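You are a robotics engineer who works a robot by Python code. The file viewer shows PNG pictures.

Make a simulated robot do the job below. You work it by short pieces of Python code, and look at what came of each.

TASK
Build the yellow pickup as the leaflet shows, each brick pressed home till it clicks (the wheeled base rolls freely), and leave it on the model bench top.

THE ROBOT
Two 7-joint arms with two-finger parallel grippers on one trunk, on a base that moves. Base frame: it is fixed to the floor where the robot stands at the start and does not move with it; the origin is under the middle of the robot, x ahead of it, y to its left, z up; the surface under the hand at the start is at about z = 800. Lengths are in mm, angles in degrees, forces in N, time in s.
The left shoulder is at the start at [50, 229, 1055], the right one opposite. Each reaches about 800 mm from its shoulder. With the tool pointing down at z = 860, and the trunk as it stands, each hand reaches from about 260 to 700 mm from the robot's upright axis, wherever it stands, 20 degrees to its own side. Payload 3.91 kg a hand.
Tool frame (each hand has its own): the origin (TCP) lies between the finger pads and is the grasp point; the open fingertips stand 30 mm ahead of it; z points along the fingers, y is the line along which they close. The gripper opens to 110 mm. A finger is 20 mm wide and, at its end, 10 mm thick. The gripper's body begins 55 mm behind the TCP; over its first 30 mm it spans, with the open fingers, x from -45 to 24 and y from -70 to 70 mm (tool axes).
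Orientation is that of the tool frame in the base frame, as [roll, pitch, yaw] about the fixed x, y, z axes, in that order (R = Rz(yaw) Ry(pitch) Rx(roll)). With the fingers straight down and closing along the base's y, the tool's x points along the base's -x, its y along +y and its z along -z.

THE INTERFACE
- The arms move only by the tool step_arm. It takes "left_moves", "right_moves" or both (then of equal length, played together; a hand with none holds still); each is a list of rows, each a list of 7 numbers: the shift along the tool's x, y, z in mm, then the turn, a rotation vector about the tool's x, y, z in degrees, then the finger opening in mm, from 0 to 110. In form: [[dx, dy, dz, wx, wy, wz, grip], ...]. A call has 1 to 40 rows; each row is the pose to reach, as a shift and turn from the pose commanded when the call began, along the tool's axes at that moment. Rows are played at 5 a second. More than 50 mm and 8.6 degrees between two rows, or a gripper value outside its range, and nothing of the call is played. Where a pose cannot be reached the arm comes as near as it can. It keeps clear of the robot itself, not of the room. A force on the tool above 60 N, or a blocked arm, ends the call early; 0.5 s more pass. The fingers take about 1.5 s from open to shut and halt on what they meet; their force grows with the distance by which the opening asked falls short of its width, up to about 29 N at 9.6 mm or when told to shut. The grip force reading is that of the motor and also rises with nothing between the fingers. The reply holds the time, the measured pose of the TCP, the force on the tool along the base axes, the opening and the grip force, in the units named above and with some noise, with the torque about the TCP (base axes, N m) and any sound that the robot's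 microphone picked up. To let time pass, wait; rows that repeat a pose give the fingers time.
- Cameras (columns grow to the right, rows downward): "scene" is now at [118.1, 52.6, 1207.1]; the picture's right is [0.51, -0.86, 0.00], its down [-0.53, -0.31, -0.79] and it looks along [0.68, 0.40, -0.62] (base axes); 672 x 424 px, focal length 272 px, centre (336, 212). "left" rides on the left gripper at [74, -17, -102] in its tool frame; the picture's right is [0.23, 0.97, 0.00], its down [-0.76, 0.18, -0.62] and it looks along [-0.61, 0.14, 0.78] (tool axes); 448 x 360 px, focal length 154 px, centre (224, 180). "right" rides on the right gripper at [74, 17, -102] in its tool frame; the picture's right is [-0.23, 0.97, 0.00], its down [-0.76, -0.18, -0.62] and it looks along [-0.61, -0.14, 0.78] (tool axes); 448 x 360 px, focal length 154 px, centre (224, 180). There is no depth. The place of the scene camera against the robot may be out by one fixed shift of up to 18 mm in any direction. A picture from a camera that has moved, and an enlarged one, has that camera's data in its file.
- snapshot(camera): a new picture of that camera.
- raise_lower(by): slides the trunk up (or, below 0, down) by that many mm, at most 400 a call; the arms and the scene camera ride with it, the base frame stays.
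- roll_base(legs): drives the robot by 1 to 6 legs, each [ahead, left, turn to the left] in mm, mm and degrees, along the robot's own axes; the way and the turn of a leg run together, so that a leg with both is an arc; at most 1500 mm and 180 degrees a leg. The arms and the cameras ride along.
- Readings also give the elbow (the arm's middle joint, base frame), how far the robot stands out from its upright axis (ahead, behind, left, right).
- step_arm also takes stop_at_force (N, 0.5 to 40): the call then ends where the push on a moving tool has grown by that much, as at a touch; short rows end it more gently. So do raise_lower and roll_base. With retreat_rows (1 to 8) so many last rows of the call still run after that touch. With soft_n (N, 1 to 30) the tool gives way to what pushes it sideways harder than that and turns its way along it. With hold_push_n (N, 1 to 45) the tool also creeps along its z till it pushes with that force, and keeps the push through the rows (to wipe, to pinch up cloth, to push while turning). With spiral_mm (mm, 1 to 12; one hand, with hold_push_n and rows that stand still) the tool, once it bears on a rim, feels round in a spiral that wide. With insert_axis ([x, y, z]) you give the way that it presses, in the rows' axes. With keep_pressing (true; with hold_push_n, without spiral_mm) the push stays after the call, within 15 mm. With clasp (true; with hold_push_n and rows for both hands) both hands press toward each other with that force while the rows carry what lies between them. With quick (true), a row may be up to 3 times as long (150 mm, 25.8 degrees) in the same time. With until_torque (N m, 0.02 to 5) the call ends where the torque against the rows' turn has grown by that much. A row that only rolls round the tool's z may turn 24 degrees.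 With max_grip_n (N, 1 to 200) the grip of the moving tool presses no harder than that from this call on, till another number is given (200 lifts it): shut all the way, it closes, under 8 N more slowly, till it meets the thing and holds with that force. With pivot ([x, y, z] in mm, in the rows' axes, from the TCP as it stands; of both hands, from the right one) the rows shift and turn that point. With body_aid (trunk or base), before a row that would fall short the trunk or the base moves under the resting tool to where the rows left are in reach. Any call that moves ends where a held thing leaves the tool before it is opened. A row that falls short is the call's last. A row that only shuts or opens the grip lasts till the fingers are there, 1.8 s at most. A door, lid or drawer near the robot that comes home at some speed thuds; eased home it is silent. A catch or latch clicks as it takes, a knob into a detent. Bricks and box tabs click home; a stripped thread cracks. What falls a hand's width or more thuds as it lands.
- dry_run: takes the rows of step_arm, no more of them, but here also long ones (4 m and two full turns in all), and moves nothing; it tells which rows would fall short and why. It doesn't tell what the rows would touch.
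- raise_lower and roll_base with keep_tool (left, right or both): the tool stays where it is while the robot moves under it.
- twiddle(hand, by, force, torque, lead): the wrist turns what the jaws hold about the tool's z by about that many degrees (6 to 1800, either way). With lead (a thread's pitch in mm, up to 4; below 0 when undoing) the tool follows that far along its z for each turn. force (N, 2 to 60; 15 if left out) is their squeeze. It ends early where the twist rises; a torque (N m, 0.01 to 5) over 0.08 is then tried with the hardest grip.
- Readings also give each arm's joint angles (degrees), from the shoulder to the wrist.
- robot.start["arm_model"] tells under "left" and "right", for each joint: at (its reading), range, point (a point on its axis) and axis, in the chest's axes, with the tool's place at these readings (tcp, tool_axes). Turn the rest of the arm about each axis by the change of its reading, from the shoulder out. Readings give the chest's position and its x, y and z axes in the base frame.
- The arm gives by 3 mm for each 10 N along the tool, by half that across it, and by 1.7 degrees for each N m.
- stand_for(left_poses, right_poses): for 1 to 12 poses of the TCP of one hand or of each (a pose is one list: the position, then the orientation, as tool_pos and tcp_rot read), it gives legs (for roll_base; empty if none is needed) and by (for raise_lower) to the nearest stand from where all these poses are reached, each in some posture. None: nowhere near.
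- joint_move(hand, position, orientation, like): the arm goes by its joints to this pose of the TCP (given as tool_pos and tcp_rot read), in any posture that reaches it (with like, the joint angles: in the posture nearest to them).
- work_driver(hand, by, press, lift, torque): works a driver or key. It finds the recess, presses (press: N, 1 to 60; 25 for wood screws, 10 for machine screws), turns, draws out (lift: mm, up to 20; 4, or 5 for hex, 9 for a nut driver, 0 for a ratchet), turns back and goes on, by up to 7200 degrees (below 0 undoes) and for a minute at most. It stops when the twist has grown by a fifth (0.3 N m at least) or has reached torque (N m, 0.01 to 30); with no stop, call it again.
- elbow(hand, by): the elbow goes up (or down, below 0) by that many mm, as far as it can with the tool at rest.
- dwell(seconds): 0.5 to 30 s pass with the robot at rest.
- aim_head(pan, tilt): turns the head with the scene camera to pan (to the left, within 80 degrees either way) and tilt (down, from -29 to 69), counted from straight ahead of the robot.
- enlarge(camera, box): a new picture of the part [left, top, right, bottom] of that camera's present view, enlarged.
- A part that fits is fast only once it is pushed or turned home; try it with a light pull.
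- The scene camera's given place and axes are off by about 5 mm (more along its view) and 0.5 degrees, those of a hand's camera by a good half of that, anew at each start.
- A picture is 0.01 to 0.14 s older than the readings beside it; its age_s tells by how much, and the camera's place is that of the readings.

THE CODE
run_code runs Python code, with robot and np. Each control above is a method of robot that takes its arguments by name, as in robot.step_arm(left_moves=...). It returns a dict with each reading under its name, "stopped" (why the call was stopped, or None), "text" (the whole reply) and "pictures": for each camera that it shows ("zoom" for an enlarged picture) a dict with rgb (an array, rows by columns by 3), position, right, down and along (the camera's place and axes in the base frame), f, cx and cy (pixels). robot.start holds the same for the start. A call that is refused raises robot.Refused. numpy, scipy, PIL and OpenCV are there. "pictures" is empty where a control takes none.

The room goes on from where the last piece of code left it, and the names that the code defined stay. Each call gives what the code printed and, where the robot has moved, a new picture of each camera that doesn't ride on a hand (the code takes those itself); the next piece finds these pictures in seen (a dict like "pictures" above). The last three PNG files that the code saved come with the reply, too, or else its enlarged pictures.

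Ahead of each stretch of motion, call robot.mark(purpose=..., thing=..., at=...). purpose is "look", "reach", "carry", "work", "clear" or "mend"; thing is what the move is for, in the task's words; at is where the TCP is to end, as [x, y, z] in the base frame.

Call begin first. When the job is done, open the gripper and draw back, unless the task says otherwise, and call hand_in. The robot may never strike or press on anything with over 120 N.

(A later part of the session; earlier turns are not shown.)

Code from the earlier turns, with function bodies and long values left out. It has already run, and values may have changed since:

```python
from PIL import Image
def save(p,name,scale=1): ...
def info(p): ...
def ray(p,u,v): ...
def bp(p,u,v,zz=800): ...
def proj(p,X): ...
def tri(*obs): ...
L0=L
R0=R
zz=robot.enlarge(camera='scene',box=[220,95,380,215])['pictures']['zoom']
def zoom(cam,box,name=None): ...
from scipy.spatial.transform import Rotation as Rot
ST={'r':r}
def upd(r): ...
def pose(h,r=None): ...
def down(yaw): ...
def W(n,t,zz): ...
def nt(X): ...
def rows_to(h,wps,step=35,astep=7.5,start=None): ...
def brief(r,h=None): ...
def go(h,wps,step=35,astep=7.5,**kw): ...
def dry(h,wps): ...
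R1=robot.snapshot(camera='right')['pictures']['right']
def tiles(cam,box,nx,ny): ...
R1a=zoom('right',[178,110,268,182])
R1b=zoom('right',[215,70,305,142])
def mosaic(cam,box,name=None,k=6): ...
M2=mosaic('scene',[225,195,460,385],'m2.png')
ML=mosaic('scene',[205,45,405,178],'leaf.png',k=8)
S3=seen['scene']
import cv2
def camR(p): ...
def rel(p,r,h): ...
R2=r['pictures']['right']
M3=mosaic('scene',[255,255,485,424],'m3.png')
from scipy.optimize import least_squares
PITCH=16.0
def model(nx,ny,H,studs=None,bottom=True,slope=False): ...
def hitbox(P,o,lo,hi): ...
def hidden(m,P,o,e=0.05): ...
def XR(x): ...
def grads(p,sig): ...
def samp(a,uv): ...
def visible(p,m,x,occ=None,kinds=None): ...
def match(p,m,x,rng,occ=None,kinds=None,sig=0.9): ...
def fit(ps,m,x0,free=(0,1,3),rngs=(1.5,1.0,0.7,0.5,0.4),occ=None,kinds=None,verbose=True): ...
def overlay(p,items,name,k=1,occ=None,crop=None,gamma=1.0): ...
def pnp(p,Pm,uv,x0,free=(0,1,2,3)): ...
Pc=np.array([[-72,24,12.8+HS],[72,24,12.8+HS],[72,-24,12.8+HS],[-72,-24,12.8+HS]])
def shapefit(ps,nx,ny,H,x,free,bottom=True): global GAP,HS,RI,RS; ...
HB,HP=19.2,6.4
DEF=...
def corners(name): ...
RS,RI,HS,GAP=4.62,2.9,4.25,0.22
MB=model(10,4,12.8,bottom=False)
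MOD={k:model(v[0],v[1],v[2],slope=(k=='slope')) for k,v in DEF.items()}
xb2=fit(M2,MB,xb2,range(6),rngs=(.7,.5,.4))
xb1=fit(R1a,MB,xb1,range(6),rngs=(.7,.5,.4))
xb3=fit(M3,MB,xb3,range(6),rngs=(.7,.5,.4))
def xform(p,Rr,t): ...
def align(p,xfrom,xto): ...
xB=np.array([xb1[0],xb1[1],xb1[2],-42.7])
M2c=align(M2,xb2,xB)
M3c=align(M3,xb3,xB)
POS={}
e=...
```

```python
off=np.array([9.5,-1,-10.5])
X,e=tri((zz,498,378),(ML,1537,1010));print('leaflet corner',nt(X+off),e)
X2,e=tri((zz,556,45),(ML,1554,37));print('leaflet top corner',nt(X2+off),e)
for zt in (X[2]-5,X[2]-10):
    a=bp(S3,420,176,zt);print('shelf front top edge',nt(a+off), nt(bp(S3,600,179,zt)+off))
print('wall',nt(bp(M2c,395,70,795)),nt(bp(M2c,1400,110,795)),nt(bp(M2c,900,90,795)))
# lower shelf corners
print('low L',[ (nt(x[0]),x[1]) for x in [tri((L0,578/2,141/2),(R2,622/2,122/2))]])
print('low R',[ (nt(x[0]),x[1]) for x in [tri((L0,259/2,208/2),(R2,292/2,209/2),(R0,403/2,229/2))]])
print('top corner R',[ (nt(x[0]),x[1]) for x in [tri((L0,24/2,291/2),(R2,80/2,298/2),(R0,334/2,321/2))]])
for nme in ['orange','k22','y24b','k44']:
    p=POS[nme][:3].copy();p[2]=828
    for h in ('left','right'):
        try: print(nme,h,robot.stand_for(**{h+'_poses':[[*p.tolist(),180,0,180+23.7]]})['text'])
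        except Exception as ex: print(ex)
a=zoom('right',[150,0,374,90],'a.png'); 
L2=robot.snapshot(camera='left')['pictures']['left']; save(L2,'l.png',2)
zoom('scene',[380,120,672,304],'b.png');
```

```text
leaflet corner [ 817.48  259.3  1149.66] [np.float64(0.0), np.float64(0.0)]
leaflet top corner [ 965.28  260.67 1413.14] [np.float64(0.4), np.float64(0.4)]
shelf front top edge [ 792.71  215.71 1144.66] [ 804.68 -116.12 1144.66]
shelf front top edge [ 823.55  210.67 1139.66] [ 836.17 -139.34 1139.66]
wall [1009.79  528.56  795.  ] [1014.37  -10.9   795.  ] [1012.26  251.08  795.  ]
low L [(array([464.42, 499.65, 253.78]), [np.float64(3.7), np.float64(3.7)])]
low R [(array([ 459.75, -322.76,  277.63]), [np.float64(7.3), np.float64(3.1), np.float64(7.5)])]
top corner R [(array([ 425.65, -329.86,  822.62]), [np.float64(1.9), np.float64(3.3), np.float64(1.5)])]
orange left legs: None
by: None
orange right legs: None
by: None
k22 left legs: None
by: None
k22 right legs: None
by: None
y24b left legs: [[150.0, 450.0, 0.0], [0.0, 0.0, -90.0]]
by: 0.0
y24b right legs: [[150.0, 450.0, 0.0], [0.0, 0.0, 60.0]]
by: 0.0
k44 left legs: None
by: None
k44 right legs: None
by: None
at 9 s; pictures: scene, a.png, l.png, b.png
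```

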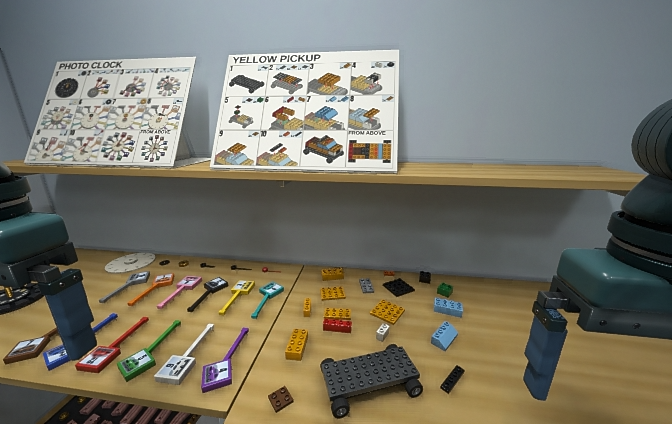

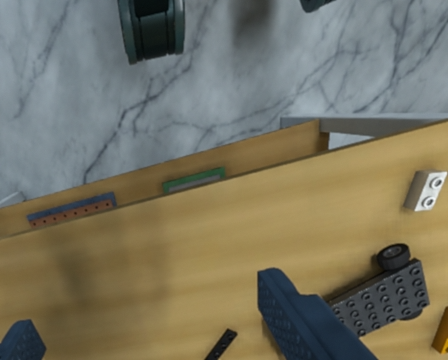

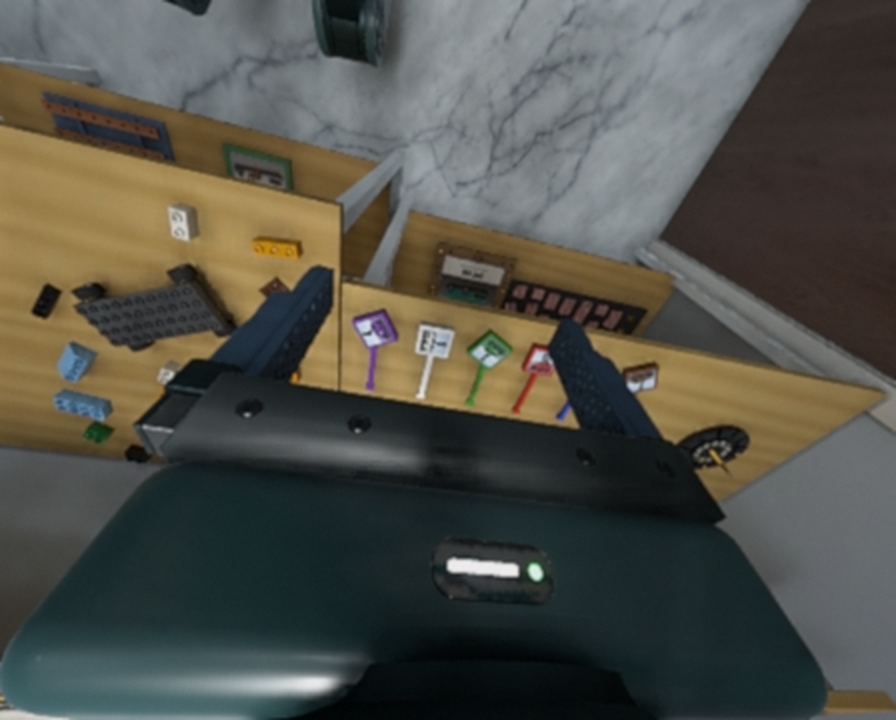

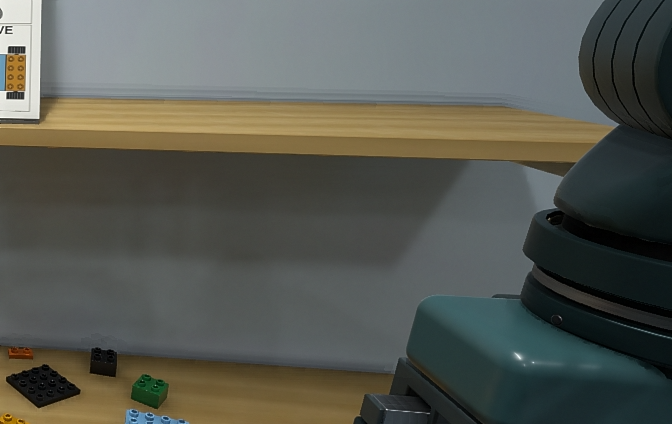

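```python
print(ST['r']['text'])
def tobody(p,r):
    x,y,hd=r['robot x, y, heading'];Rr=Rot.from_euler('z',-hd,degrees=True);return xform(p,Rr,-Rr.apply([x,y,0]))
R0b=tobody(R0,robot.start);L0b=tobody(L0,robot.start);R2b=tobody(R2,ST['r'])
print('right wheel',tri((R0b,305/2,65/2),(R2b,452/2,60/2),(L0b,193/2,12/2)))
print('left wheel',tri((R0b,465/2,14/2),(R2b,615/2,10/2),(L0b,350/2,63/2)))
for zt in (0,60,120): print(bp(R2b,452/2,60/2,zt),bp(L0b,350/2,63/2,zt))
AM=robot.start['arm_model']
def fk(h,q,full=False):
    m=AM[h];Rr=np.eye(3);t=np.zeros(3);pts=[];axs=[]
    for i in range(7):
        a=np.array(m['axis'][i]);a=a/np.linalg.norm(a);p=np.array(m['point'][i])
        pts.append(Rr@p+t);axs.append(Rr@a)
        Ri=Rot.from_rotvec(a*np.radians(q[i]-m['at'][i])).as_matrix()
        t=Rr@(p-Ri@p)+t;Rr=Rr@Ri
    tcp=Rr@np.array(m['tcp'])+t;Rt=Rr@np.array(m['tool_axes']).T
    return (tcp,Rt,np.array(pts),np.array(axs)) if full else (tcp,Rt)
for e in (2,10,20,30,45,144):
    q=list(AM['right']['at']);q[3]=e;tcp,Rt,pts,_=fk('right',q,True);print(e,np.linalg.norm(pts[5]-pts[1]))
a=zoom('right',[190,0,330,60],'a.png'); a=zoom('left',[60,0,230,70],'b.png')
```

```text
time_s: 9.4
left_tool_pos: [105.1, 745.3, 1061.5]
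left_tcp_rot: [180.0, 0.0, -156.3]
left_wrist_force: [0.0, -0.6, -0.1]
left_moment: [0.0, 0.01, -0.01]
left_grip_width: 109.9
left_grip_force: 0.1
left_joint angles: [2.6, 118.5, 21.2, 117.5, 126.3, -95.7, 34.2]
left_elbow: [-189.4, 782.8, 1208.8]
right_tool_pos: [359.6, 269.4, 1041.4]
right_tcp_rot: [180.0, 0.1, -156.3]
right_wrist_force: [-0.1, 0.7, -0.1]
right_moment: [0.01, -0.03, -0.02]
right_grip_width: 110.1
right_grip_force: 0.1
right_joint angles: [112.1, 50.9, -80.8, 116.2, -65.0, 106.7, -109.8]
right_elbow: [363.1, -18.0, 1137.0]
trunk travel left (down, up): [-275.0, 228.0]
robot x, y, heading: [-46.3, 302.8, 23.9]
stands out: [403.0, 295.0, 572.0, 520.0]
chest position: [-44.9, 303.4, 1053.1]
chest axes: [[0.9159, 0.4015, 0.0], [-0.4015, 0.9159, 0.0], [0.0, 0.0, 1.0]]
head pan, tilt: [8.0, 17.0]
right wheel (array([ 207.  , -164.27,  349.61]), [np.float64(21.8), np.float64(9.4), np.float64(13.4)])
left wheel (array([212.47, 129.24, 361.64]), [np.float64(2.8), np.float64(2.9), np.float64(1.3)])
[ 177.09 -144.32    0.  ] [197.21  39.32   0.  ]
[ 182.7  -146.21   60.  ] [199.61  54.06  60.  ]
[ 188.31 -148.09  120.  ] [202.    68.81 120.  ]
2 610.5382399300887
10 611.1022044459181
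20 607.6226317255532
30 599.5199721557744
45 578.8422263034557
144 226.7700093079928
at 9 s; pictures: a.png, b.png
```

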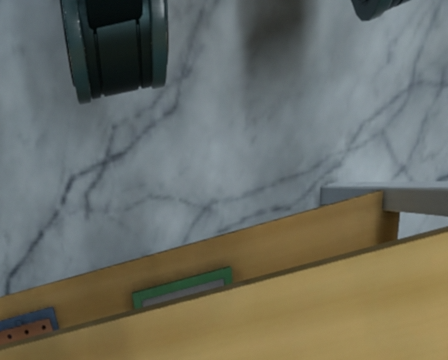

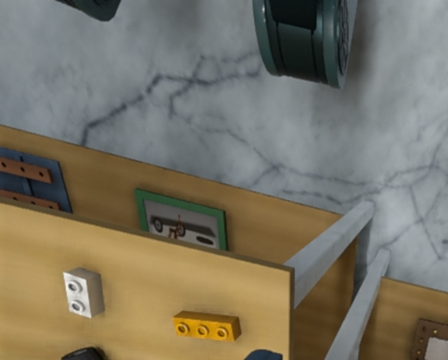

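```python
for n_,t_ in ((700,70),(740,70),(770,70),(800,70),(830,70),(860,200),(890,200),(920,200)):
    p=W(n_,t_,828)
    print(n_,t_,robot.stand_for(right_poses=[[*p.tolist(),180,0,180+23.7]])['text'].replace('\n',' '))
def tilted(yaw,tilt):  # tips lean away from the camera side by tilt
    return down(yaw)*Rot.from_euler('y',-tilt,degrees=True)
print(tilted(0,20).as_matrix())
for tl in (10,20,30,40):
    p=POS['orange'][:3].copy();p[2]=828
    print(tl,robot.stand_for(right_poses=[[*p.tolist(),*tilted(28,tl).as_euler('xyz',degrees=True).tolist()]])['text'].replace('\n',' '))
p=W(800,70,828)
dry('right',[(W(800,70,900),down(23.7),110)]);
```

```text
700 70 legs: [[0.0, 0.0, 30.0]] by: 0.0
740 70 legs: [[0.0, 0.0, 30.0]] by: 0.0
770 70 legs: [[0.0, 0.0, 60.0]] by: 0.0
800 70 legs: [[0.0, -75.0, 0.0], [0.0, 0.0, 60.0]] by: 0.0
830 70 legs: [[0.0, -75.0, 0.0], [0.0, 0.0, 60.0]] by: 0.0
860 200 legs: [[0.0, 0.0, 60.0]] by: 0.0
890 200 legs: None by: None
920 200 legs: None by: None
[[-0.94  0.    0.34]
 [ 0.    1.    0.  ]
 [-0.34  0.   -0.94]]
10 legs: None by: None
20 legs: None by: None
30 legs: [[0.0, -75.0, 0.0], [0.0, 0.0, 90.0]] by: -100.0
40 legs: [[0.0, 0.0, 60.0]] by: -100.0
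right hand would fall short: row 8, 9 (row 8: joint 7 at its end (1 is at the shoulder); short by 25.0 mm and 0.0 degrees; no clear posture reaches the last pose from here; it does with the base 200.0 mm ahead and 0.0 to the left; with body_aid the robot looks for a place from which the rows are in reach)
at 9 s; pictures: scene
```

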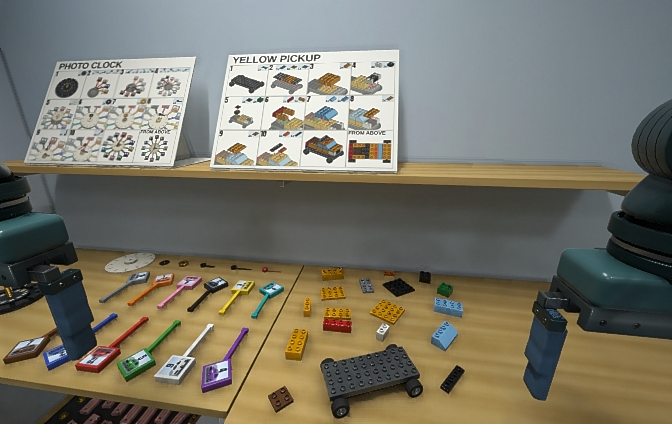

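```python
print(nt(bp(R1,614/2,79/2,797)),nt(bp(R1,0,262/2,797)),nt(bp(R2,80/2,298/2,797)),nt(bp(L2,340/2,203/2,797)),nt(bp(L2,343/2,280/2,797)))
robot.mark(purpose='look',thing='model bench',at=pose('right')[0].tolist())
r=upd(robot.aim_head(pan=0,tilt=69))
S4=robot.snapshot(camera='scene')['pictures']['scene'];save(S4,'a.png',2);print(info(S4))
```

```text
[430.54 521.39 797.  ] [ 434.06 -231.4   797.  ] [ 434.21 -367.41  797.  ] [421.83 527.17 797.  ] [511.04 532.23 797.  ]
{'position': [38.8, 341.0, 1160.3], 'right': [0.402, -0.9156, 0.0], 'down': [-0.8534, -0.3747, -0.3622], 'along': [0.3317, 0.1456, -0.9321], 'f': 272.3, 'cx': 336.0, 'cy': 212.0, 'age_s': 0.116, 'rgb': (424, 672, 3)}
at 11 s; pictures: scene, a.png
```

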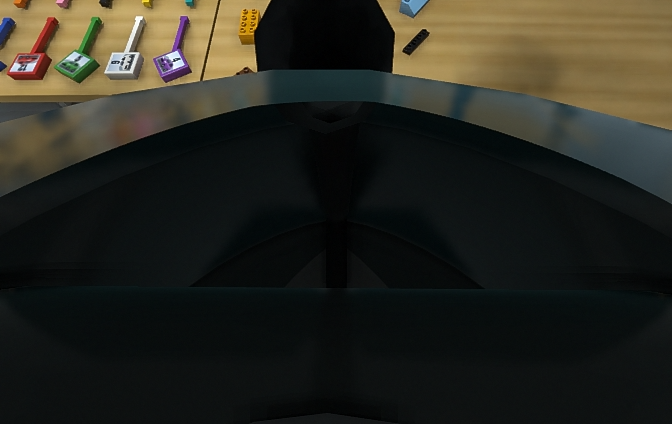

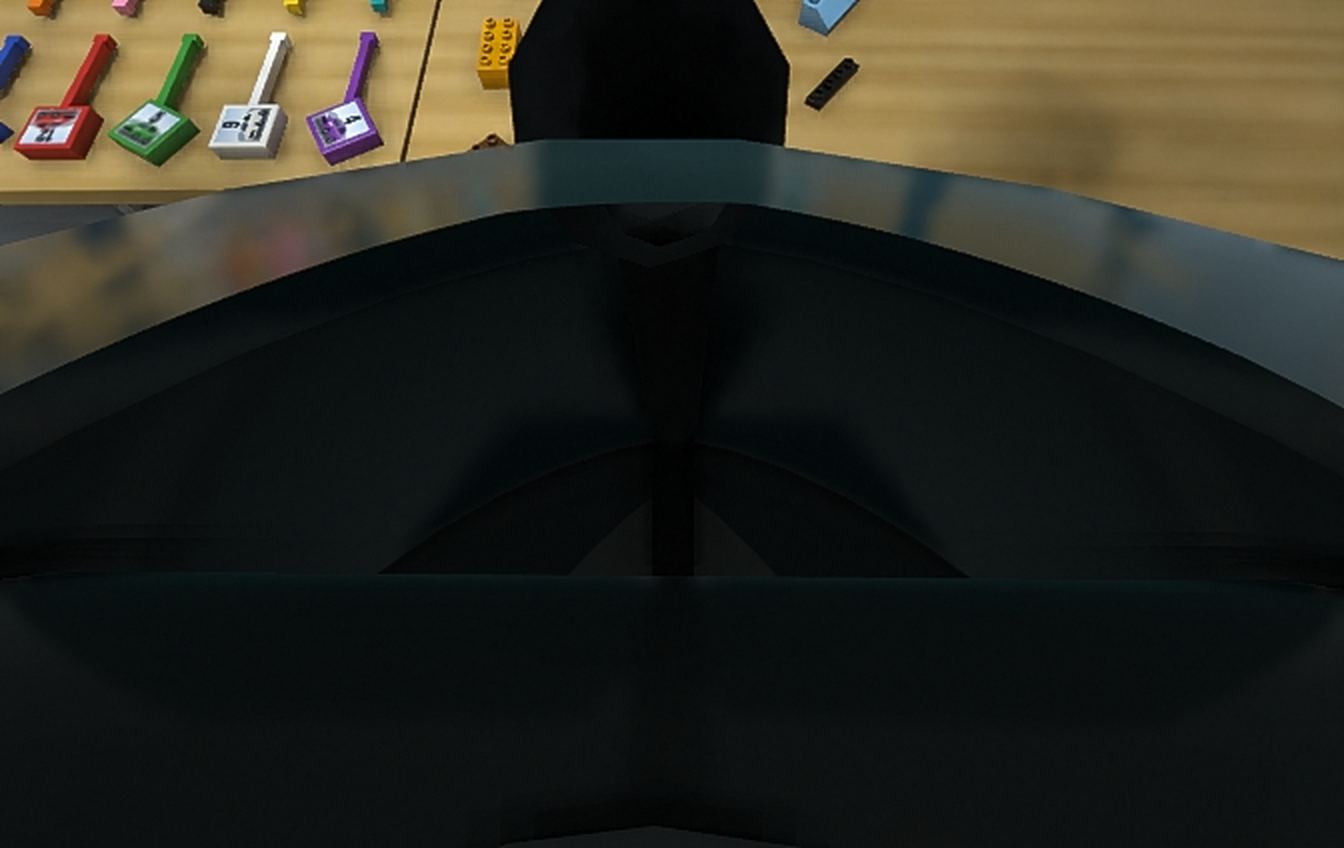

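```python
FR=mosaic('right',[120,120,340,220],'fr.png')
a=FR['rgb']; 
def toolpts(p): # given camera -> nominal tool pose
    return None
CR={'right':np.array([[-0.23,0.97,0],[-0.76,-0.18,-0.62],[-0.61,-0.14,0.78]]).T}
rv=np.mean([[-27.44,-34.49,98.81],[-27.24,-34.52,98.75],[-27.33,-34.49,98.73]],0)
MNT={'right':(np.array([74,17,-102.]),Rot.from_rotvec(np.radians(rv)))}
print(MNT['right'][1].as_matrix().T)
def toolof(p,h='right'):
    t,Rm=MNT[h];Rt=camR(p)*Rm.inv();return np.array(p['position'],float)-Rt.apply(t),Rt
t,Rt=toolof(FR);print(t,Rt.as_euler('xyz',degrees=True))
im=cv2.resize((255*(a/255.)**0.7).astype(np.uint8),None,fx=1,fy=1).copy()
for s in (-1,1):
    for X in [(10,55,30),(-10,55,30),(10,65,30),(-10,65,30),(10,55,0),(-10,55,0)]:
        u=proj(FR,t+Rt.apply(np.array(X)*[1,s,1]));print(s,X,u);cv2.circle(im,(int(u[0]),int(u[1])),2,(255,0,0),-1)
Image.fromarray(im).save('a.png')
R2a=mosaic('right',[340,65,448,185],'b.png')
```

```text
[[-0.23  0.97  0.  ]
 [-0.76 -0.18 -0.62]
 [-0.61 -0.14  0.78]]
[ 361.13  267.37 1041.42] [-179.99    0.09 -156.27]
-1 (10, 55, 30) [286.67 234.92]
-1 (-10, 55, 30) [337.13 329.97]
-1 (10, 65, 30) [231.14 246.77]
-1 (-10, 65, 30) [285.23 340.15]
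-1 (10, 55, 0) [225.09 346.3 ]
-1 (-10, 55, 0) [289.25 447.61]
1 (10, 55, 30) [973.5   88.32]
1 (-10, 55, 30) [973.32 205.27]
1 (10, 65, 30) [1043.79   73.31]
1 (-10, 65, 30) [1037.83  192.62]
1 (10, 55, 0) [1045.86  184.63]
1 (-10, 55, 0) [1038.66  314.18]
at 11 s; pictures: fr.png, a.png, b.png
```

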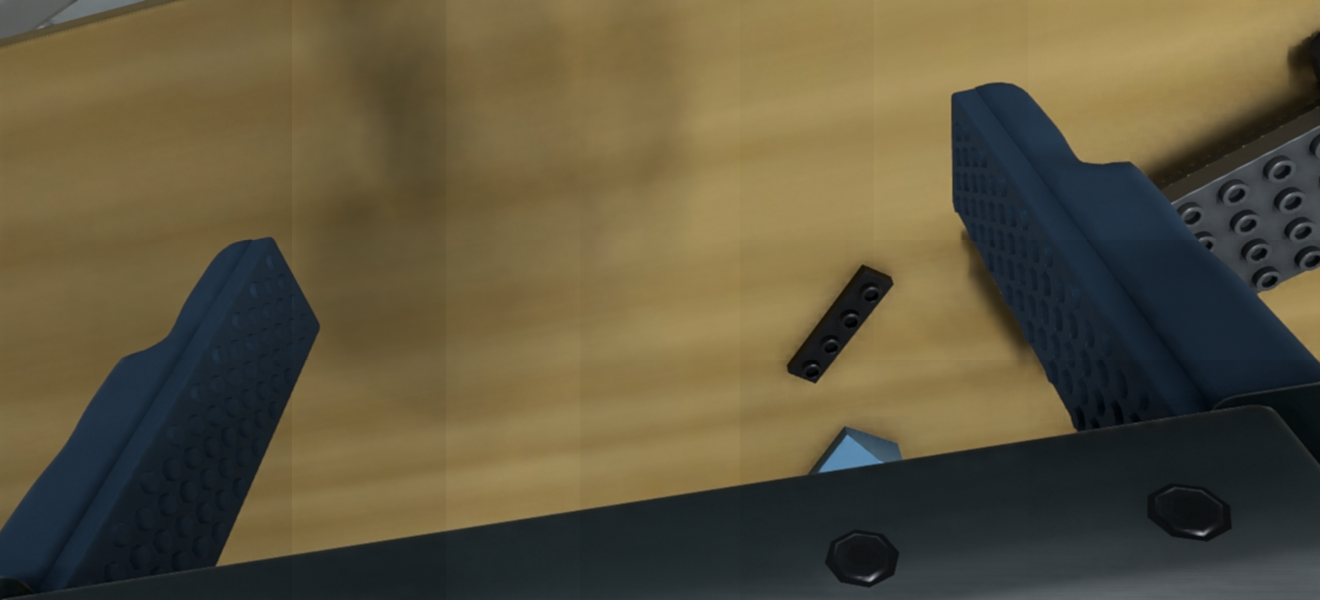

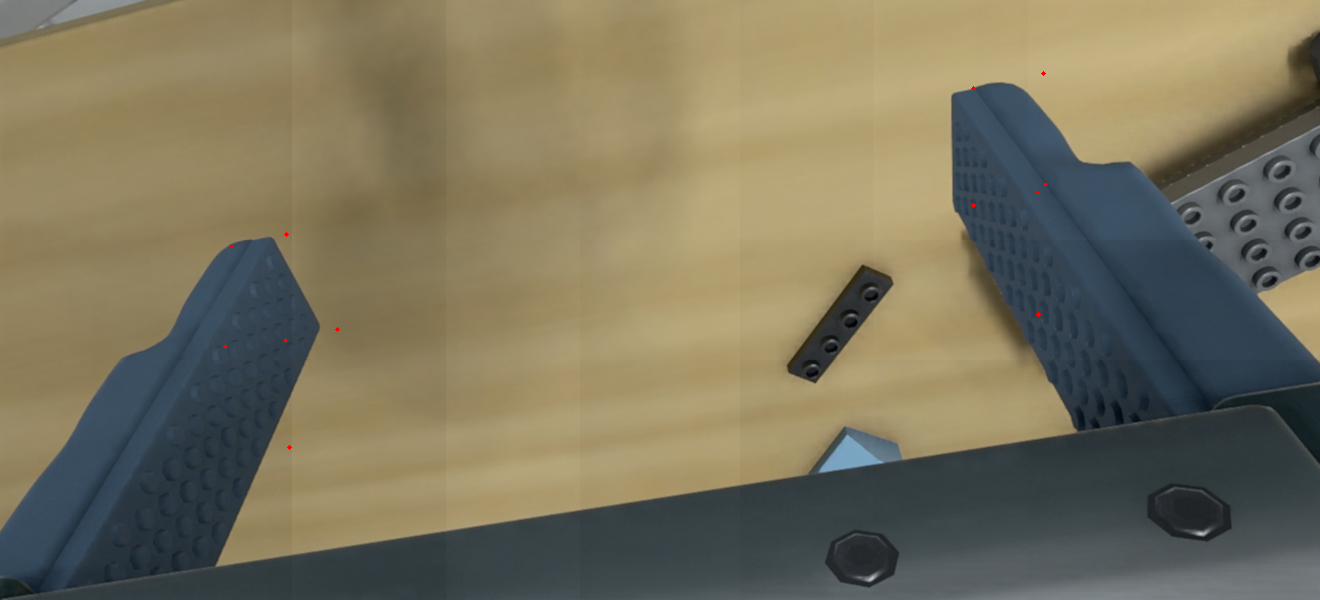

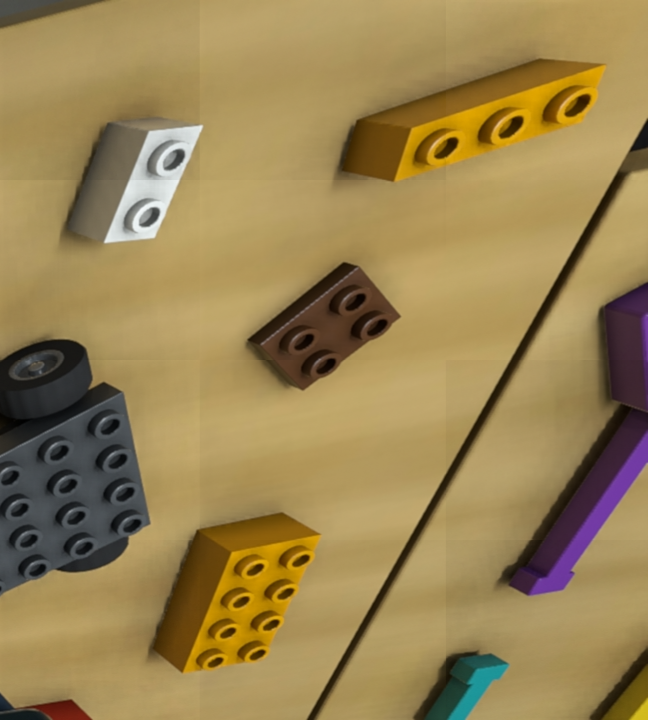

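```python
CAM={'right':np.zeros(6)}
def corr(p,h='right',c=None):
    c=CAM[h] if c is None else c
    t,Rt=toolof(p,h);tm,Rm=MNT[h]
    Rc=(Rt*Rot.from_rotvec(np.radians(c[3:]))*Rm).as_matrix()
    q=dict(p);q['position']=t+Rt.apply(tm+c[:3]);q['right'],q['down'],q['along']=Rc.T; q['tool']=(t,Rt)
    return q
FP=np.array([(10,-55,30),(-10,-55,30),(10,55,30),(-10,55,30.)]);FU=np.array([(272.5,236),(320,327),(951.5,93),(952.5,210.5)])
def resf(c):
    q=corr(FR,c=c);t,Rt=q['tool'];return np.r_[(proj(q,t+Rt.apply(FP))-FU).ravel()/1.5,c[:3]/3,c[3:]/0.3]
o=least_squares(resf,np.zeros(6));print(o.x,o.fun)
CAM['right']=o.x
A1,B1,A2=corr(R1a),corr(R1b),corr(R2a)
xb=fit(A1,MB,[*xb1[:3]+np.array([0,3,0]),-42.6,0,0],range(6),rngs=(2,1.5,1,.7,.5,.4,.4))
for nme,u1,u2 in (('y13a',[(342,54),(263,87)],[(573,103),(439,146)]),('wa',[(70,95),(72,138)],[(170,159),(145,216)])):
    Xs=[tri((B1,*a),(A2,*b)) for a,b in zip(u1,u2)];print(nme,Xs,np.linalg.norm(Xs[0][0]-Xs[1][0]))
    c=(Xs[0][0]+Xs[1][0])/2;x0=[c[0],c[1],c[2]-HB-HS,POS[nme][3]]
    x=fit([B1,A2],MOD[nme],x0,(0,1,2,3));fit(B1,MOD[nme],x,(0,1,2,3));fit(A2,MOD[nme],x,(0,1,2,3))
```

```text
[ 0.27  2.9  -0.78  0.12 -0.01 -0.33] [-0.92 -0.96  1.2   1.42 -0.01  0.41 -0.1  -0.8   0.09  0.97 -0.26  0.4  -0.04 -1.1 ]
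fit [430.91 523.75 817.18 -42.18   0.24   0.03] n 1800 med 0.128
y13a [(array([249.84, 628.2 , 822.83]), [np.float64(1.0), np.float64(1.0)]), (array([266.6 , 601.73, 821.24]), [np.float64(1.2), np.float64(1.2)])] 31.370311711923282
fit [258.25 615.28 798.72 -59.39] n 373 med 0.169
fit [258.37 615.77 796.9  -59.4 ] n 191 med 0.121
fit [256.78 626.82 789.02 -59.2 ] n 228 med 0.085
wa [(array([284.74, 524.54, 821.04]), [np.float64(0.9), np.float64(0.9)]), (array([300.09, 528.69, 821.27]), [np.float64(1.0), np.float64(1.0)])] 15.895536502490772
fit [291.5  526.16 799.74  16.7 ] n 314 med 0.090
fit [292.25 526.37 798.95  16.6 ] n 146 med 0.140
fit [291.48 527.7  797.88  16.79] n 198 med 0.084
at 11 s; pictures: none, as the robot has not moved
```

```python
ZT=798.0
def tiptcp(tip,Rr): return np.array(tip,float)-Rr.apply([0,0,30])
PICK=dict(k44=(-54.7,0),y44=(-28.4,0),grey=(-77.2,0),y24a=(-88.3,0),y24b=(17.3,20),wa=(-7.4,0),wb=(-26.2,0),k22=(-10,12),green=(-32.8,0),brown=(-45.4,0),y13a=(6.5,0),y13b=(-79.2,0),red=(0,0),blue=(-13.2,0),slope=(-126,0),yp24=(4.9,0),yp34=(16,0),k14=(-128.6,0),orange=(4.1,20))
def equiv(p,Rr,n0,t0,phi):
    x,y,hd=ST['r']['robot x, y, heading']
    D=Rot.from_euler('z',hd-(23.7+phi),degrees=True)
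    return D.apply(p-W(n0,t0,0))+np.array([x,y,0]),D*Rr
def trial(n0,t0,phi,names):
    sh=W(n0+50*np.cos(np.radians(phi))+229*np.sin(np.radians(phi)),t0+50*np.sin(np.radians(phi))-229*np.cos(np.radians(phi)),1055);print('shoulder',nt(sh))
    for nme in names:
        yw,tl=PICK[nme];Rr=tilted(23.7+yw,tl);p=tiptcp([*POS[nme][:2],ZT+1],Rr)
        Rp=tilted(-42.5,tl);pp=tiptcp([431,524,860],Rp)
        seq=[(pp+[0,0,40],Rp),(p+[0,0,40],Rr),(p,Rr),(p+[0,0,40],Rr),(pp+[0,0,40],Rp),(pp,Rp)]
        wps=[(*equiv(a,b,n0,t0,phi),110) for a,b in seq]
        rows=rows_to('right',wps,100,25)
        print(nme,'dist %.0f'%np.linalg.norm(p-Rr.apply([0,0,190])-sh),len(rows),robot.dry_run(right_moves=rows)['text'][:330])
trial(130,190,65,PICK)
```

```text
shoulder [ 358.68  138.54 1055.  ]
k44 dist 561 17 every row is in reach
y44 dist 462 15 every row is in reach
grey dist 578 17 every row is in reach
y24a dist 437 13 every row is in reach
y24b dist 576 17 every row is in reach
wa dist 257 15 every row is in reach
wb dist 390 13 every row is in reach
k22 dist 563 17 every row is in reach
green dist 550 17 every row is in reach
brown dist 365 13 every row is in reach
y13a dist 345 15 every row is in reach
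y13b dist 530 15 every row is in reach
red dist 439 15 every row is in reach
blue dist 473 15 every row is in reach
slope dist 374 15 right hand would fall short: row 9, 10, 11, 12 (row 9: joint 7 at its end (1 is at the shoulder); short by 37.0 mm and 175.0 degrees; another posture of the arm reaches the last pose; with body_aid the robot looks for a place from which the rows are in reach)
yp24 dist 484 15 every row is in reach
yp34 dist 567 17 every row is in reach
k14 dist 275 15 right hand would fall short: row 9, 10, 11, 12 (row 9: joint 7 at its end (1 is at the shoulder); short by 27.0 mm and 161.0 degrees; another posture of the arm reaches the last pose; with body_aid the robot looks for a place from which the rows are in reach)
orange dist 561 17 every row is in reach
at 11 s; pictures: scene
```

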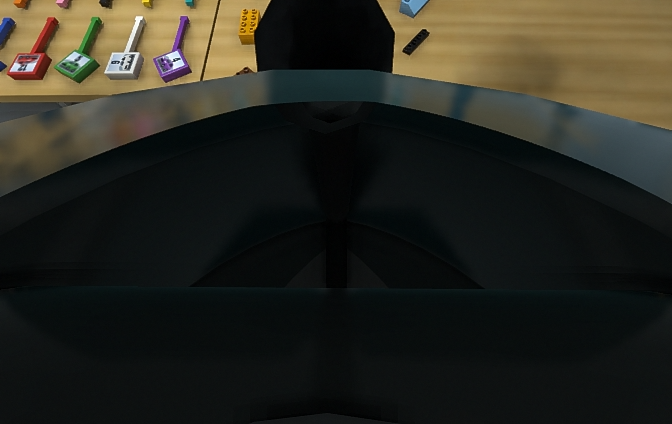

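```python
PICK=dict(k44=(35.3,0),y44=(61.6,0),grey=(102.8,0),y24a=(91.7,0),y24b=(17.3,20),wa=(172.6,0),wb=(153.8,0),k22=(-10,12),green=(57.2,0),brown=(134.6,0),y13a=(6.5,0),y13b=(100.8,0),red=(0,0),blue=(-13.2,0),slope=(54,0),yp24=(4.9,0),yp34=(16,0),k14=(51.4,0),orange=(4.1,20))
def ik(p,Rr,q0,ez=None,h='right'):
    """chest frame; ez = wanted elbow height"""
    def res(q):
        tcp,Rt,pts,_=fk(h,q,True)
        return np.r_[tcp-p,200*Rot.from_matrix(Rt@Rr.as_matrix().T).as_rotvec(),0.05*(pts[3][2]-ez)]
    o=least_squares(res,q0);return o.x,o.cost
def trial(n0,t0,phi,names):
    sh=W(n0+50*np.cos(np.radians(phi))+229*np.sin(np.radians(phi)),t0+50*np.sin(np.radians(phi))-229*np.cos(np.radians(phi)),1055);print('shoulder',nt(sh))
    D=Rot.from_euler('z',-(23.7+phi),degrees=True);c=W(n0,t0,1055)
    for nme in names:
        yw,tl=PICK[nme];Rr=tilted(23.7+yw,tl);p=tiptcp([*POS[nme][:2],ZT+1],Rr)
        Rp=tilted(137.5,tl);pp=tiptcp([431,524,860],Rp)
        seq=[(pp+[0,0,40],Rp),(p+[0,0,40],Rr),(p,Rr),(p+[0,0,40],Rr),(pp+[0,0,40],Rp),(pp,Rp)]
        wps=[(*equiv(a,b,n0,t0,phi),110) for a,b in seq]
        rows=rows_to('right',wps,100,25)
        q1,_=ik(D.apply(pp-c),D*Rp,[100,70,-80,110,-80,90,-30],60);q2,_=ik(D.apply(p-c),D*Rr,q1,20)
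        print(nme,np.round(q1),np.round(q2),robot.dry_run(right_moves=rows)['text'][:230])
trial(130,180,65,PICK)
```

```text
shoulder [ 358.68  128.54 1055.  ]
k44 [   8.  101.   -9.  128.  -81.   83. -193.] [ 115.   78. -133.   53.  -75.   78. -179.] right hand would fall short: row 3, 4, 5, 6, 7, 8, 9, 10, 11, 12, 13, 14 (row 3: joint 7 at its end (1 is at the shoulder); short by 47.0 mm and 10.0 degrees; another posture of the arm reaches the last pose; with body_aid the rob
y44 [   8.  101.   -9.  128.  -81.   83. -193.] [-175.   86.  163.   89.  -85.   79. -179.] right hand would fall short: row 3, 4, 5, 6, 7, 8, 9, 10, 11, 12 (row 3: joint 7 at its end (1 is at the shoulder); short by 47.0 mm and 10.0 degrees; another posture of the arm reaches the last pose; with body_aid the robot looks
grey [   8.  101.   -9.  128.  -81.   83. -193.] [ 102.   65. -125.   44.  -69.   78. -243.] right hand would fall short: row 3, 4, 5, 6, 7, 8, 9, 10, 11, 12, 13, 14 (row 3: joint 7 at its end (1 is at the shoulder); short by 47.0 mm and 10.0 degrees; another posture of the arm reaches the last pose; with body_aid the rob
y24a [   8.  101.   -9.  128.  -81.   83. -193.] [ -80.  117.   70.   94.  -86.   79. -177.] right hand would fall short: row 3, 4, 5, 6, 7, 8, 9, 10 (row 3: joint 7 at its end (1 is at the shoulder); short by 47.0 mm and 10.0 degrees; another posture of the arm reaches the last pose; with body_aid the robot looks for a p
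y24b [  54.  110.  -59.  129.  -73.   63. -210.] [ 100.   56. -126.   44.  -77.   58. -144.] right hand would fall short: row 3, 4, 5, 12, 13, 14 (row 3: joint 7 at its end (1 is at the shoulder); short by 67.0 mm and 16.0 degrees; another posture of the arm reaches the last pose; with body_aid the robot looks for a place
wa [   8.  101.   -9.  128.  -81.   83. -193.] [ -79.  113.   69.  136.  -95.   80. -219.] right hand would fall short: row 3, 4, 5, 6, 7, 8, 9, 10, 11, 12 (row 3: joint 7 at its end (1 is at the shoulder); short by 47.0 mm and 10.0 degrees; another posture of the arm reaches the last pose; with body_aid the robot looks
wb [   8.  101.   -9.  128.  -81.   83. -193.] [  45.   96.  -55.  107.  -89.   79. -256.] right hand would fall short: row 3, 4, 5, 6, 7, 8, 9, 10 (row 3: joint 7 at its end (1 is at the shoulder); short by 47.0 mm and 10.0 degrees; another posture of the arm reaches the last pose; with body_aid the robot looks for a p
k22 [  43.  106.  -46.  129.  -78.   71. -202.] [ 323.   96. -343.   53.  -82.   68. -139.] right hand would fall short: row 3, 4, 5, 13, 14, 15, 16 (row 3: joint 7 at its end (1 is at the shoulder); short by 59.0 mm and 13.0 degrees; another posture of the arm reaches the last pose; with body_aid the robot looks for a p
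green [   8.  101.   -9.  128.  -81.   83. -193.] [  47.   97.  -64.   59.  -77.   78. -210.] right hand would fall short: row 3, 4, 5, 6, 7, 8, 9, 10, 11, 12, 13, 14 (row 3: joint 7 at its end (1 is at the shoulder); short by 47.0 mm and 10.0 degrees; another posture of the arm reaches the last pose; with body_aid the rob
brown [   8.  101.   -9.  128.  -81.   83. -193.] [ -81.  120.   73.  112.  -90.   79. -198.] right hand would fall short: row 3, 4, 5, 6, 7, 8, 9, 10 (row 3: joint 7 at its end (1 is at the shoulder); short by 47.0 mm and 10.0 degrees; another posture of the arm reaches the last pose; with body_aid the robot looks for a p
y13a [   8.  101.   -9.  128.  -81.   83. -193.] [-83. 128.  75. 117. -91.  79. -57.] right hand would fall short: row 3, 4, 15, 16 (row 3: joint 7 at its end (1 is at the shoulder); short by 47.0 mm and 10.0 degrees; another posture of the arm reaches the last pose; with body_aid the robot looks for a place from w
y13b [   8.  101.   -9.  128.  -81.   83. -193.] [  99.   57. -112.   65.  -79.   79. -210.] right hand would fall short: row 3, 4, 5, 6, 7, 8, 9, 10, 11, 12 (row 3: joint 7 at its end (1 is at the shoulder); short by 47.0 mm and 10.0 degrees; another posture of the arm reaches the last pose; with body_aid the robot looks
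red [   8.  101.   -9.  128.  -81.   83. -193.] [-72. 105.  62.  94. -86.  79. -98.] right hand would fall short: row 3, 4, 15, 16 (row 3: joint 7 at its end (1 is at the shoulder); short by 47.0 mm and 10.0 degrees; another posture of the arm reaches the last pose; with body_aid the robot looks for a place from w
blue [   8.  101.   -9.  128.  -81.   83. -193.] [  76.  108.  -88.   86.  -85.   79. -124.] right hand would fall short: row 3, 4, 5, 16, 17, 18 (row 3: joint 7 at its end (1 is at the shoulder); short by 47.0 mm and 10.0 degrees; another posture of the arm reaches the last pose; with body_aid the robot looks for a place
slope [   8.  101.   -9.  128.  -81.   83. -193.] [  80.  116.  -91.  112.  -90.   79. -173.] right hand would fall short: row 3, 4, 5, 6, 7, 8, 9, 10, 11, 12 (row 3: joint 7 at its end (1 is at the shoulder); short by 47.0 mm and 10.0 degrees; another posture of the arm reaches the last pose; with body_aid the robot looks
yp24 [   8.  101.   -9.  128.  -81.   83. -193.] [ -76.  108.   64.   81.  -84.   79. -112.] right hand would fall short: row 3, 4, 14, 15, 16 (row 3: joint 7 at its end (1 is at the shoulder); short by 47.0 mm and 10.0 degrees; another posture of the arm reaches the last pose; with body_aid the robot looks for a place fr
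yp34 [   8.  101.   -9.  128.  -81.   83. -193.] [ -81.  122.   62.   49.  -73.   78. -143.] right hand would fall short: row 3, 4, 5, 12, 13, 14 (row 3: joint 7 at its end (1 is at the shoulder); short by 47.0 mm and 10.0 degrees; another posture of the arm reaches the last pose; with body_aid the robot looks for a place
k14 [   8.  101.   -9.  128.  -81.   83. -193.] [  82.  124.  -94.  134.  -94.   80. -156.] right hand would fall short: row 3, 4, 5, 10, 11, 12 (row 3: joint 7 at its end (1 is at the shoulder); short by 47.0 mm and 10.0 degrees; another posture of the arm reaches the last pose; with body_aid the robot looks for a place
orange [  54.  110.  -59.  129.  -73.   63. -210.] [ 111.   76. -133.   53.  -85.   59. -141.] right hand would fall short: row 3, 4, 5, 6, 13, 14, 15, 16 (row 3: joint 7 at its end (1 is at the shoulder); short by 67.0 mm and 16.0 degrees; another posture of the arm reaches the last pose; with body_aid the robot looks for
at 11 s; pictures: scene
```

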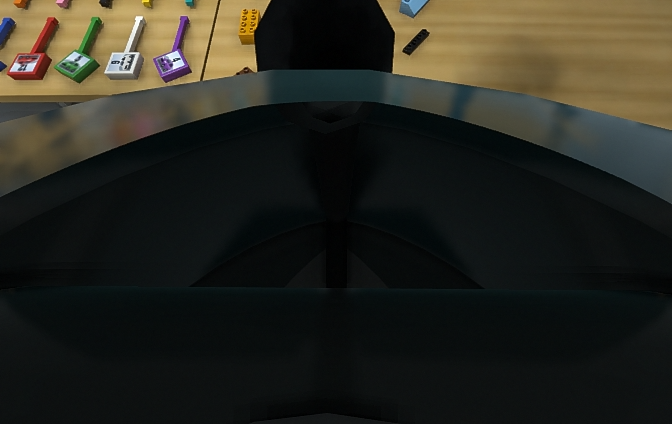

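```python
PICK=dict(k44=(-54.7,0),y44=(-28.4,0),grey=(-77.2,0),y24a=(-88.3,0),y24b=(17.3,20),wa=(-7.4,0),wb=(-26.2,0),k22=(-10,12),green=(-32.8,0),brown=(-45.4,0),y13a=(6.5,0),y13b=(-79.2,0),red=(0,0),blue=(-13.2,0),slope=(-126,0),yp24=(4.9,0),yp34=(16,0),k14=(-128.6,0),orange=(4.1,20))
def legto(n0,t0,hd1):
    x,y,hd=ST['r']['robot x, y, heading'];d=Rot.from_euler('z',-hd,degrees=True).apply(W(n0,t0,0)-[x,y,0]);a=np.radians(hd1-hd)
    V=np.array([[np.sin(a)/a,-(1-np.cos(a))/a],[(1-np.cos(a))/a,np.sin(a)/a]]) if abs(a)>1e-4 else np.eye(2)
    l=np.linalg.solve(V,d[:2]);return [float(l[0]),float(l[1]),float(hd1-hd)]
leg=legto(128,185,88.7);print(leg)
robot.mark(purpose='reach',thing='grey 2x4 plate',at=W(462,425,1041).tolist())
r=upd(robot.roll_base(legs=[leg]));brief(r);print(r['robot x, y, heading'],nt(np.array([*r['robot x, y, heading'][:2],0])))
r=upd(robot.aim_head(pan=-60,tilt=32));print(r['text'])
```

```text
[-19.756121434421846, -126.2575687637944, 64.80000000000001]
left t 14.2 [-293.4, 549.0, 1060.4] [180.0, 0.0, -91.6] F [0.2, 0.3, -0.2] M [-0.03, -0.01, -0.03] w 109.9 0.0
right t 14.2 [246.7, 573.4, 1039.7] [-180.0, 0.0, -91.7] F [0.4, -0.6, 0.2] M [0.0, 0.04, 0.01] w 110.1 0.0
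[38.9, 223.7, 88.7] [125.53 189.2    0.  ]
time_s: 15.9
left_tool_pos: [-293.2, 548.7, 1060.7]
left_tcp_rot: [180.0, 0.0, -91.6]
left_wrist_force: [0.3, 0.5, -0.1]
left_moment: [0.0, -0.02, -0.01]
left_grip_width: 109.9
left_grip_force: 0.0
left_joint angles: [2.6, 118.5, 21.2, 117.5, 126.3, -95.7, 34.2]
left_elbow: [-453.2, 296.0, 1208.8]
right_tool_pos: [247.0, 573.2, 1039.7]
right_tcp_rot: [-180.0, 0.0, -91.7]
right_wrist_force: [0.6, 0.4, -0.5]
right_moment: [0.01, 0.04, 0.02]
right_grip_width: 110.1
right_grip_force: 0.0
right_joint angles: [112.1, 50.9, -80.8, 116.2, -65.0, 106.7, -109.8]
right_elbow: [508.4, 452.0, 1135.0]
trunk travel left (down, up): [-274.0, 229.0]
robot x, y, heading: [38.9, 223.6, 88.7]
stands out: [403.0, 295.0, 572.0, 520.0]
chest position: [41.2, 221.4, 1053.4]
chest axes: [[0.0292, 0.9996, 0.0], [-0.9996, 0.0292, 0.0], [0.0, 0.0, 1.0]]
head pan, tilt: [-59.9, 32.0]
at 16 s; pictures: scene
```

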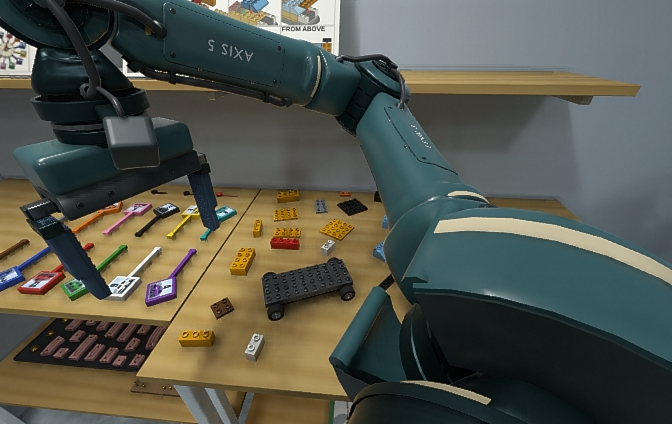

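```python
def snap(cam='right'): return robot.snapshot(camera=cam)['pictures'][cam]
def cur():
    return toolof(snap())
def yawof(Rr):
    v=-Rr.apply([1,0,0]);return np.degrees(np.arctan2(v[1],v[0]))
def path_rows(wps,start,g0,step=42,astep=8,rad=25,ease=True):
    """wps: (pos,Rot,grip). rounded corners, even speed, eased ends"""
    p0,Q0=start
    pts=[(p0,Q0,g0)]+[(np.array(w[0],float),w[1],w[2]) for w in wps]
    P=[];Q=[];G=[]
    for a,b in zip(pts[:-1],pts[1:]):
        dv=(a[1].inv()*b[1]).as_rotvec();n=max(2,int(np.ceil(max(np.linalg.norm(b[0]-a[0])/1.0,np.degrees(np.linalg.norm(dv))/0.25))))
        for s in np.arange(n)/n: P.append(a[0]+(b[0]-a[0])*s);Q.append(a[1]*Rot.from_rotvec(dv*s));G.append(a[2]+(b[2]-a[2])*s)
    P.append(pts[-1][0]);Q.append(pts[-1][1]);G.append(pts[-1][2]);P=np.array(P);G=np.array(G)
    if len(wps)>1 and rad>0:
        k=int(min(rad,len(P)//2-1));Ps=P.copy()
        for i in range(len(P)):
            kk=min(k,i,len(P)-1-i);Ps[i]=P[i-kk:i+kk+1].mean(0)
        P=Ps
    c=np.r_[0,np.cumsum([max(np.linalg.norm(P[i+1]-P[i])/step,np.degrees((Q[i].inv()*Q[i+1]).magnitude())/astep,1e-6) for i in range(len(P)-1)])]
    tot=c[-1]
    if ease and tot>1.5:
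        n=int(np.ceil(tot+1.0));w=np.ones(n);w[0]=.55;w[-1]=.45;u=np.cumsum(w)/w.sum()*tot
    else:
        n=max(1,int(np.ceil(tot)));u=np.arange(1,n+1)/n*tot
    rows=[]
    for uu in u:
        f=np.interp(uu,c,np.arange(len(c)));i=min(int(f),len(P)-2);s=f-i
        pp=P[i]+(P[i+1]-P[i])*s;RR=Q[i]*Rot.from_rotvec((Q[i].inv()*Q[i+1]).as_rotvec()*s)
        rows.append([float(v) for v in (*Q0.inv().apply(pp-p0),*np.degrees((Q0.inv()*RR).as_rotvec()),np.clip(G[i]+(G[i+1]-G[i])*s,0,110))])
    return rows
def mv(wps,step=42,astep=8,rad=25,check=True,hold=0,start=None,**kw):
    st=start or cur(); rows=path_rows(wps,st,ST.get('rightg',110),step,astep,rad)
    rows+= [rows[-1]]*hold
    if check:
        tx=robot.dry_run(right_moves=rows)['text']
        if 'every row is in reach' not in tx: print('NOT MOVED:',tx); return None
    r=upd(robot.step_arm(right_moves=rows,**kw));ST['rightg']=wps[-1][2];rep(r);return r
def rep(r):
    t,Rt=cur();zt=Rt.apply([0,0,1])
    print('t',r['time_s'],'cam-tool',t,'yaw %.2f'%yawof(Rt),'z-axis',np.round(np.degrees(zt[:2]),2),'| read',np.array(r['right_tool_pos'])-t,'F',r['right_wrist_force'],'M',r['right_moment'],'w',r['right_grip_width'],r['right_grip_force'],'elbow',np.round(nt(np.array(r['right_elbow']))),'q',np.round(r['right_joint angles']))
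    extra=[l for l in r['text'].split('\n') if not any(l.startswith(k) for k in ['time_s','left_','right_','trunk tr','robot x','stands','chest','head pan','at ','right joints allow'])]
    if r['stopped'] or extra: print('  STOP:',r['stopped'],'|',extra)
def look(pts,margin=25,name=None,cam='right'):
    """mosaic round the given world points"""
    b=snap(cam);b=corr(b) if cam=='right' else scn(b)
    uv=proj(b,np.array(pts));w,h=(448,360) if cam=='right' else (672,424)
    l,t=np.maximum(np.floor(uv.min(0)-margin/6),0);rr,bb=np.minimum(np.ceil(uv.max(0)+margin/6),[w,h])
    tw,thh=(74,60) if cam=='right' else (112,70)
    if rr-l<tw: l=np.clip((l+rr)//2-tw//2,0,w-tw);rr=l+tw
    if bb-t<thh: t=np.clip((t+bb)//2-thh//2,0,h-thh);bb=t+thh
    m=mosaic(cam,[int(l),int(t),int(rr),int(bb)],name)
    return corr(m) if cam=='right' else scn(m)
SC=[Rot.identity(),np.zeros(3)]
def scn(p): return xform(p,*SC)
def boxpts(m,x):
    t,Rr=XR(x);return Rr.apply(np.array([[sx*m['a'],sy*m['b'],hh] for sx in (-1,1) for sy in (-1,1) for hh in (0,m['H']+HS)]))+t
xB=np.array([430.9,523.7,817.5,-42.3])
Hs0=look(np.vstack([boxpts(MB,xB)]+[boxpts(MOD[k],POS[k]) for k in ('y13a','wa','y24b','k44')]),120,'a.png','scene')
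tg=W(655,330,925)
robot.mark(purpose='reach',thing='grey 2x4 plate',at=[*POS['grey'][:2].tolist(),829])
mv([(tg,down(23.7-66),90)])
H1=look(boxpts(MB,xB),60,'b.png')
```

```text
t 19.9 cam-tool [467.19 564.36 924.1 ] yaw -42.48 z-axis [-0.06 -0.13] | read [-1.99  1.14  0.8 ] F [0.1, 0.0, 0.0] M [0.01, -0.01, -0.04] w 90.7 0.1 elbow [ 653.   33. 1061.] q [102.  87. -91. 115. -85. 100. -21.]
at 20 s; pictures: scene, a.png, b.png
```

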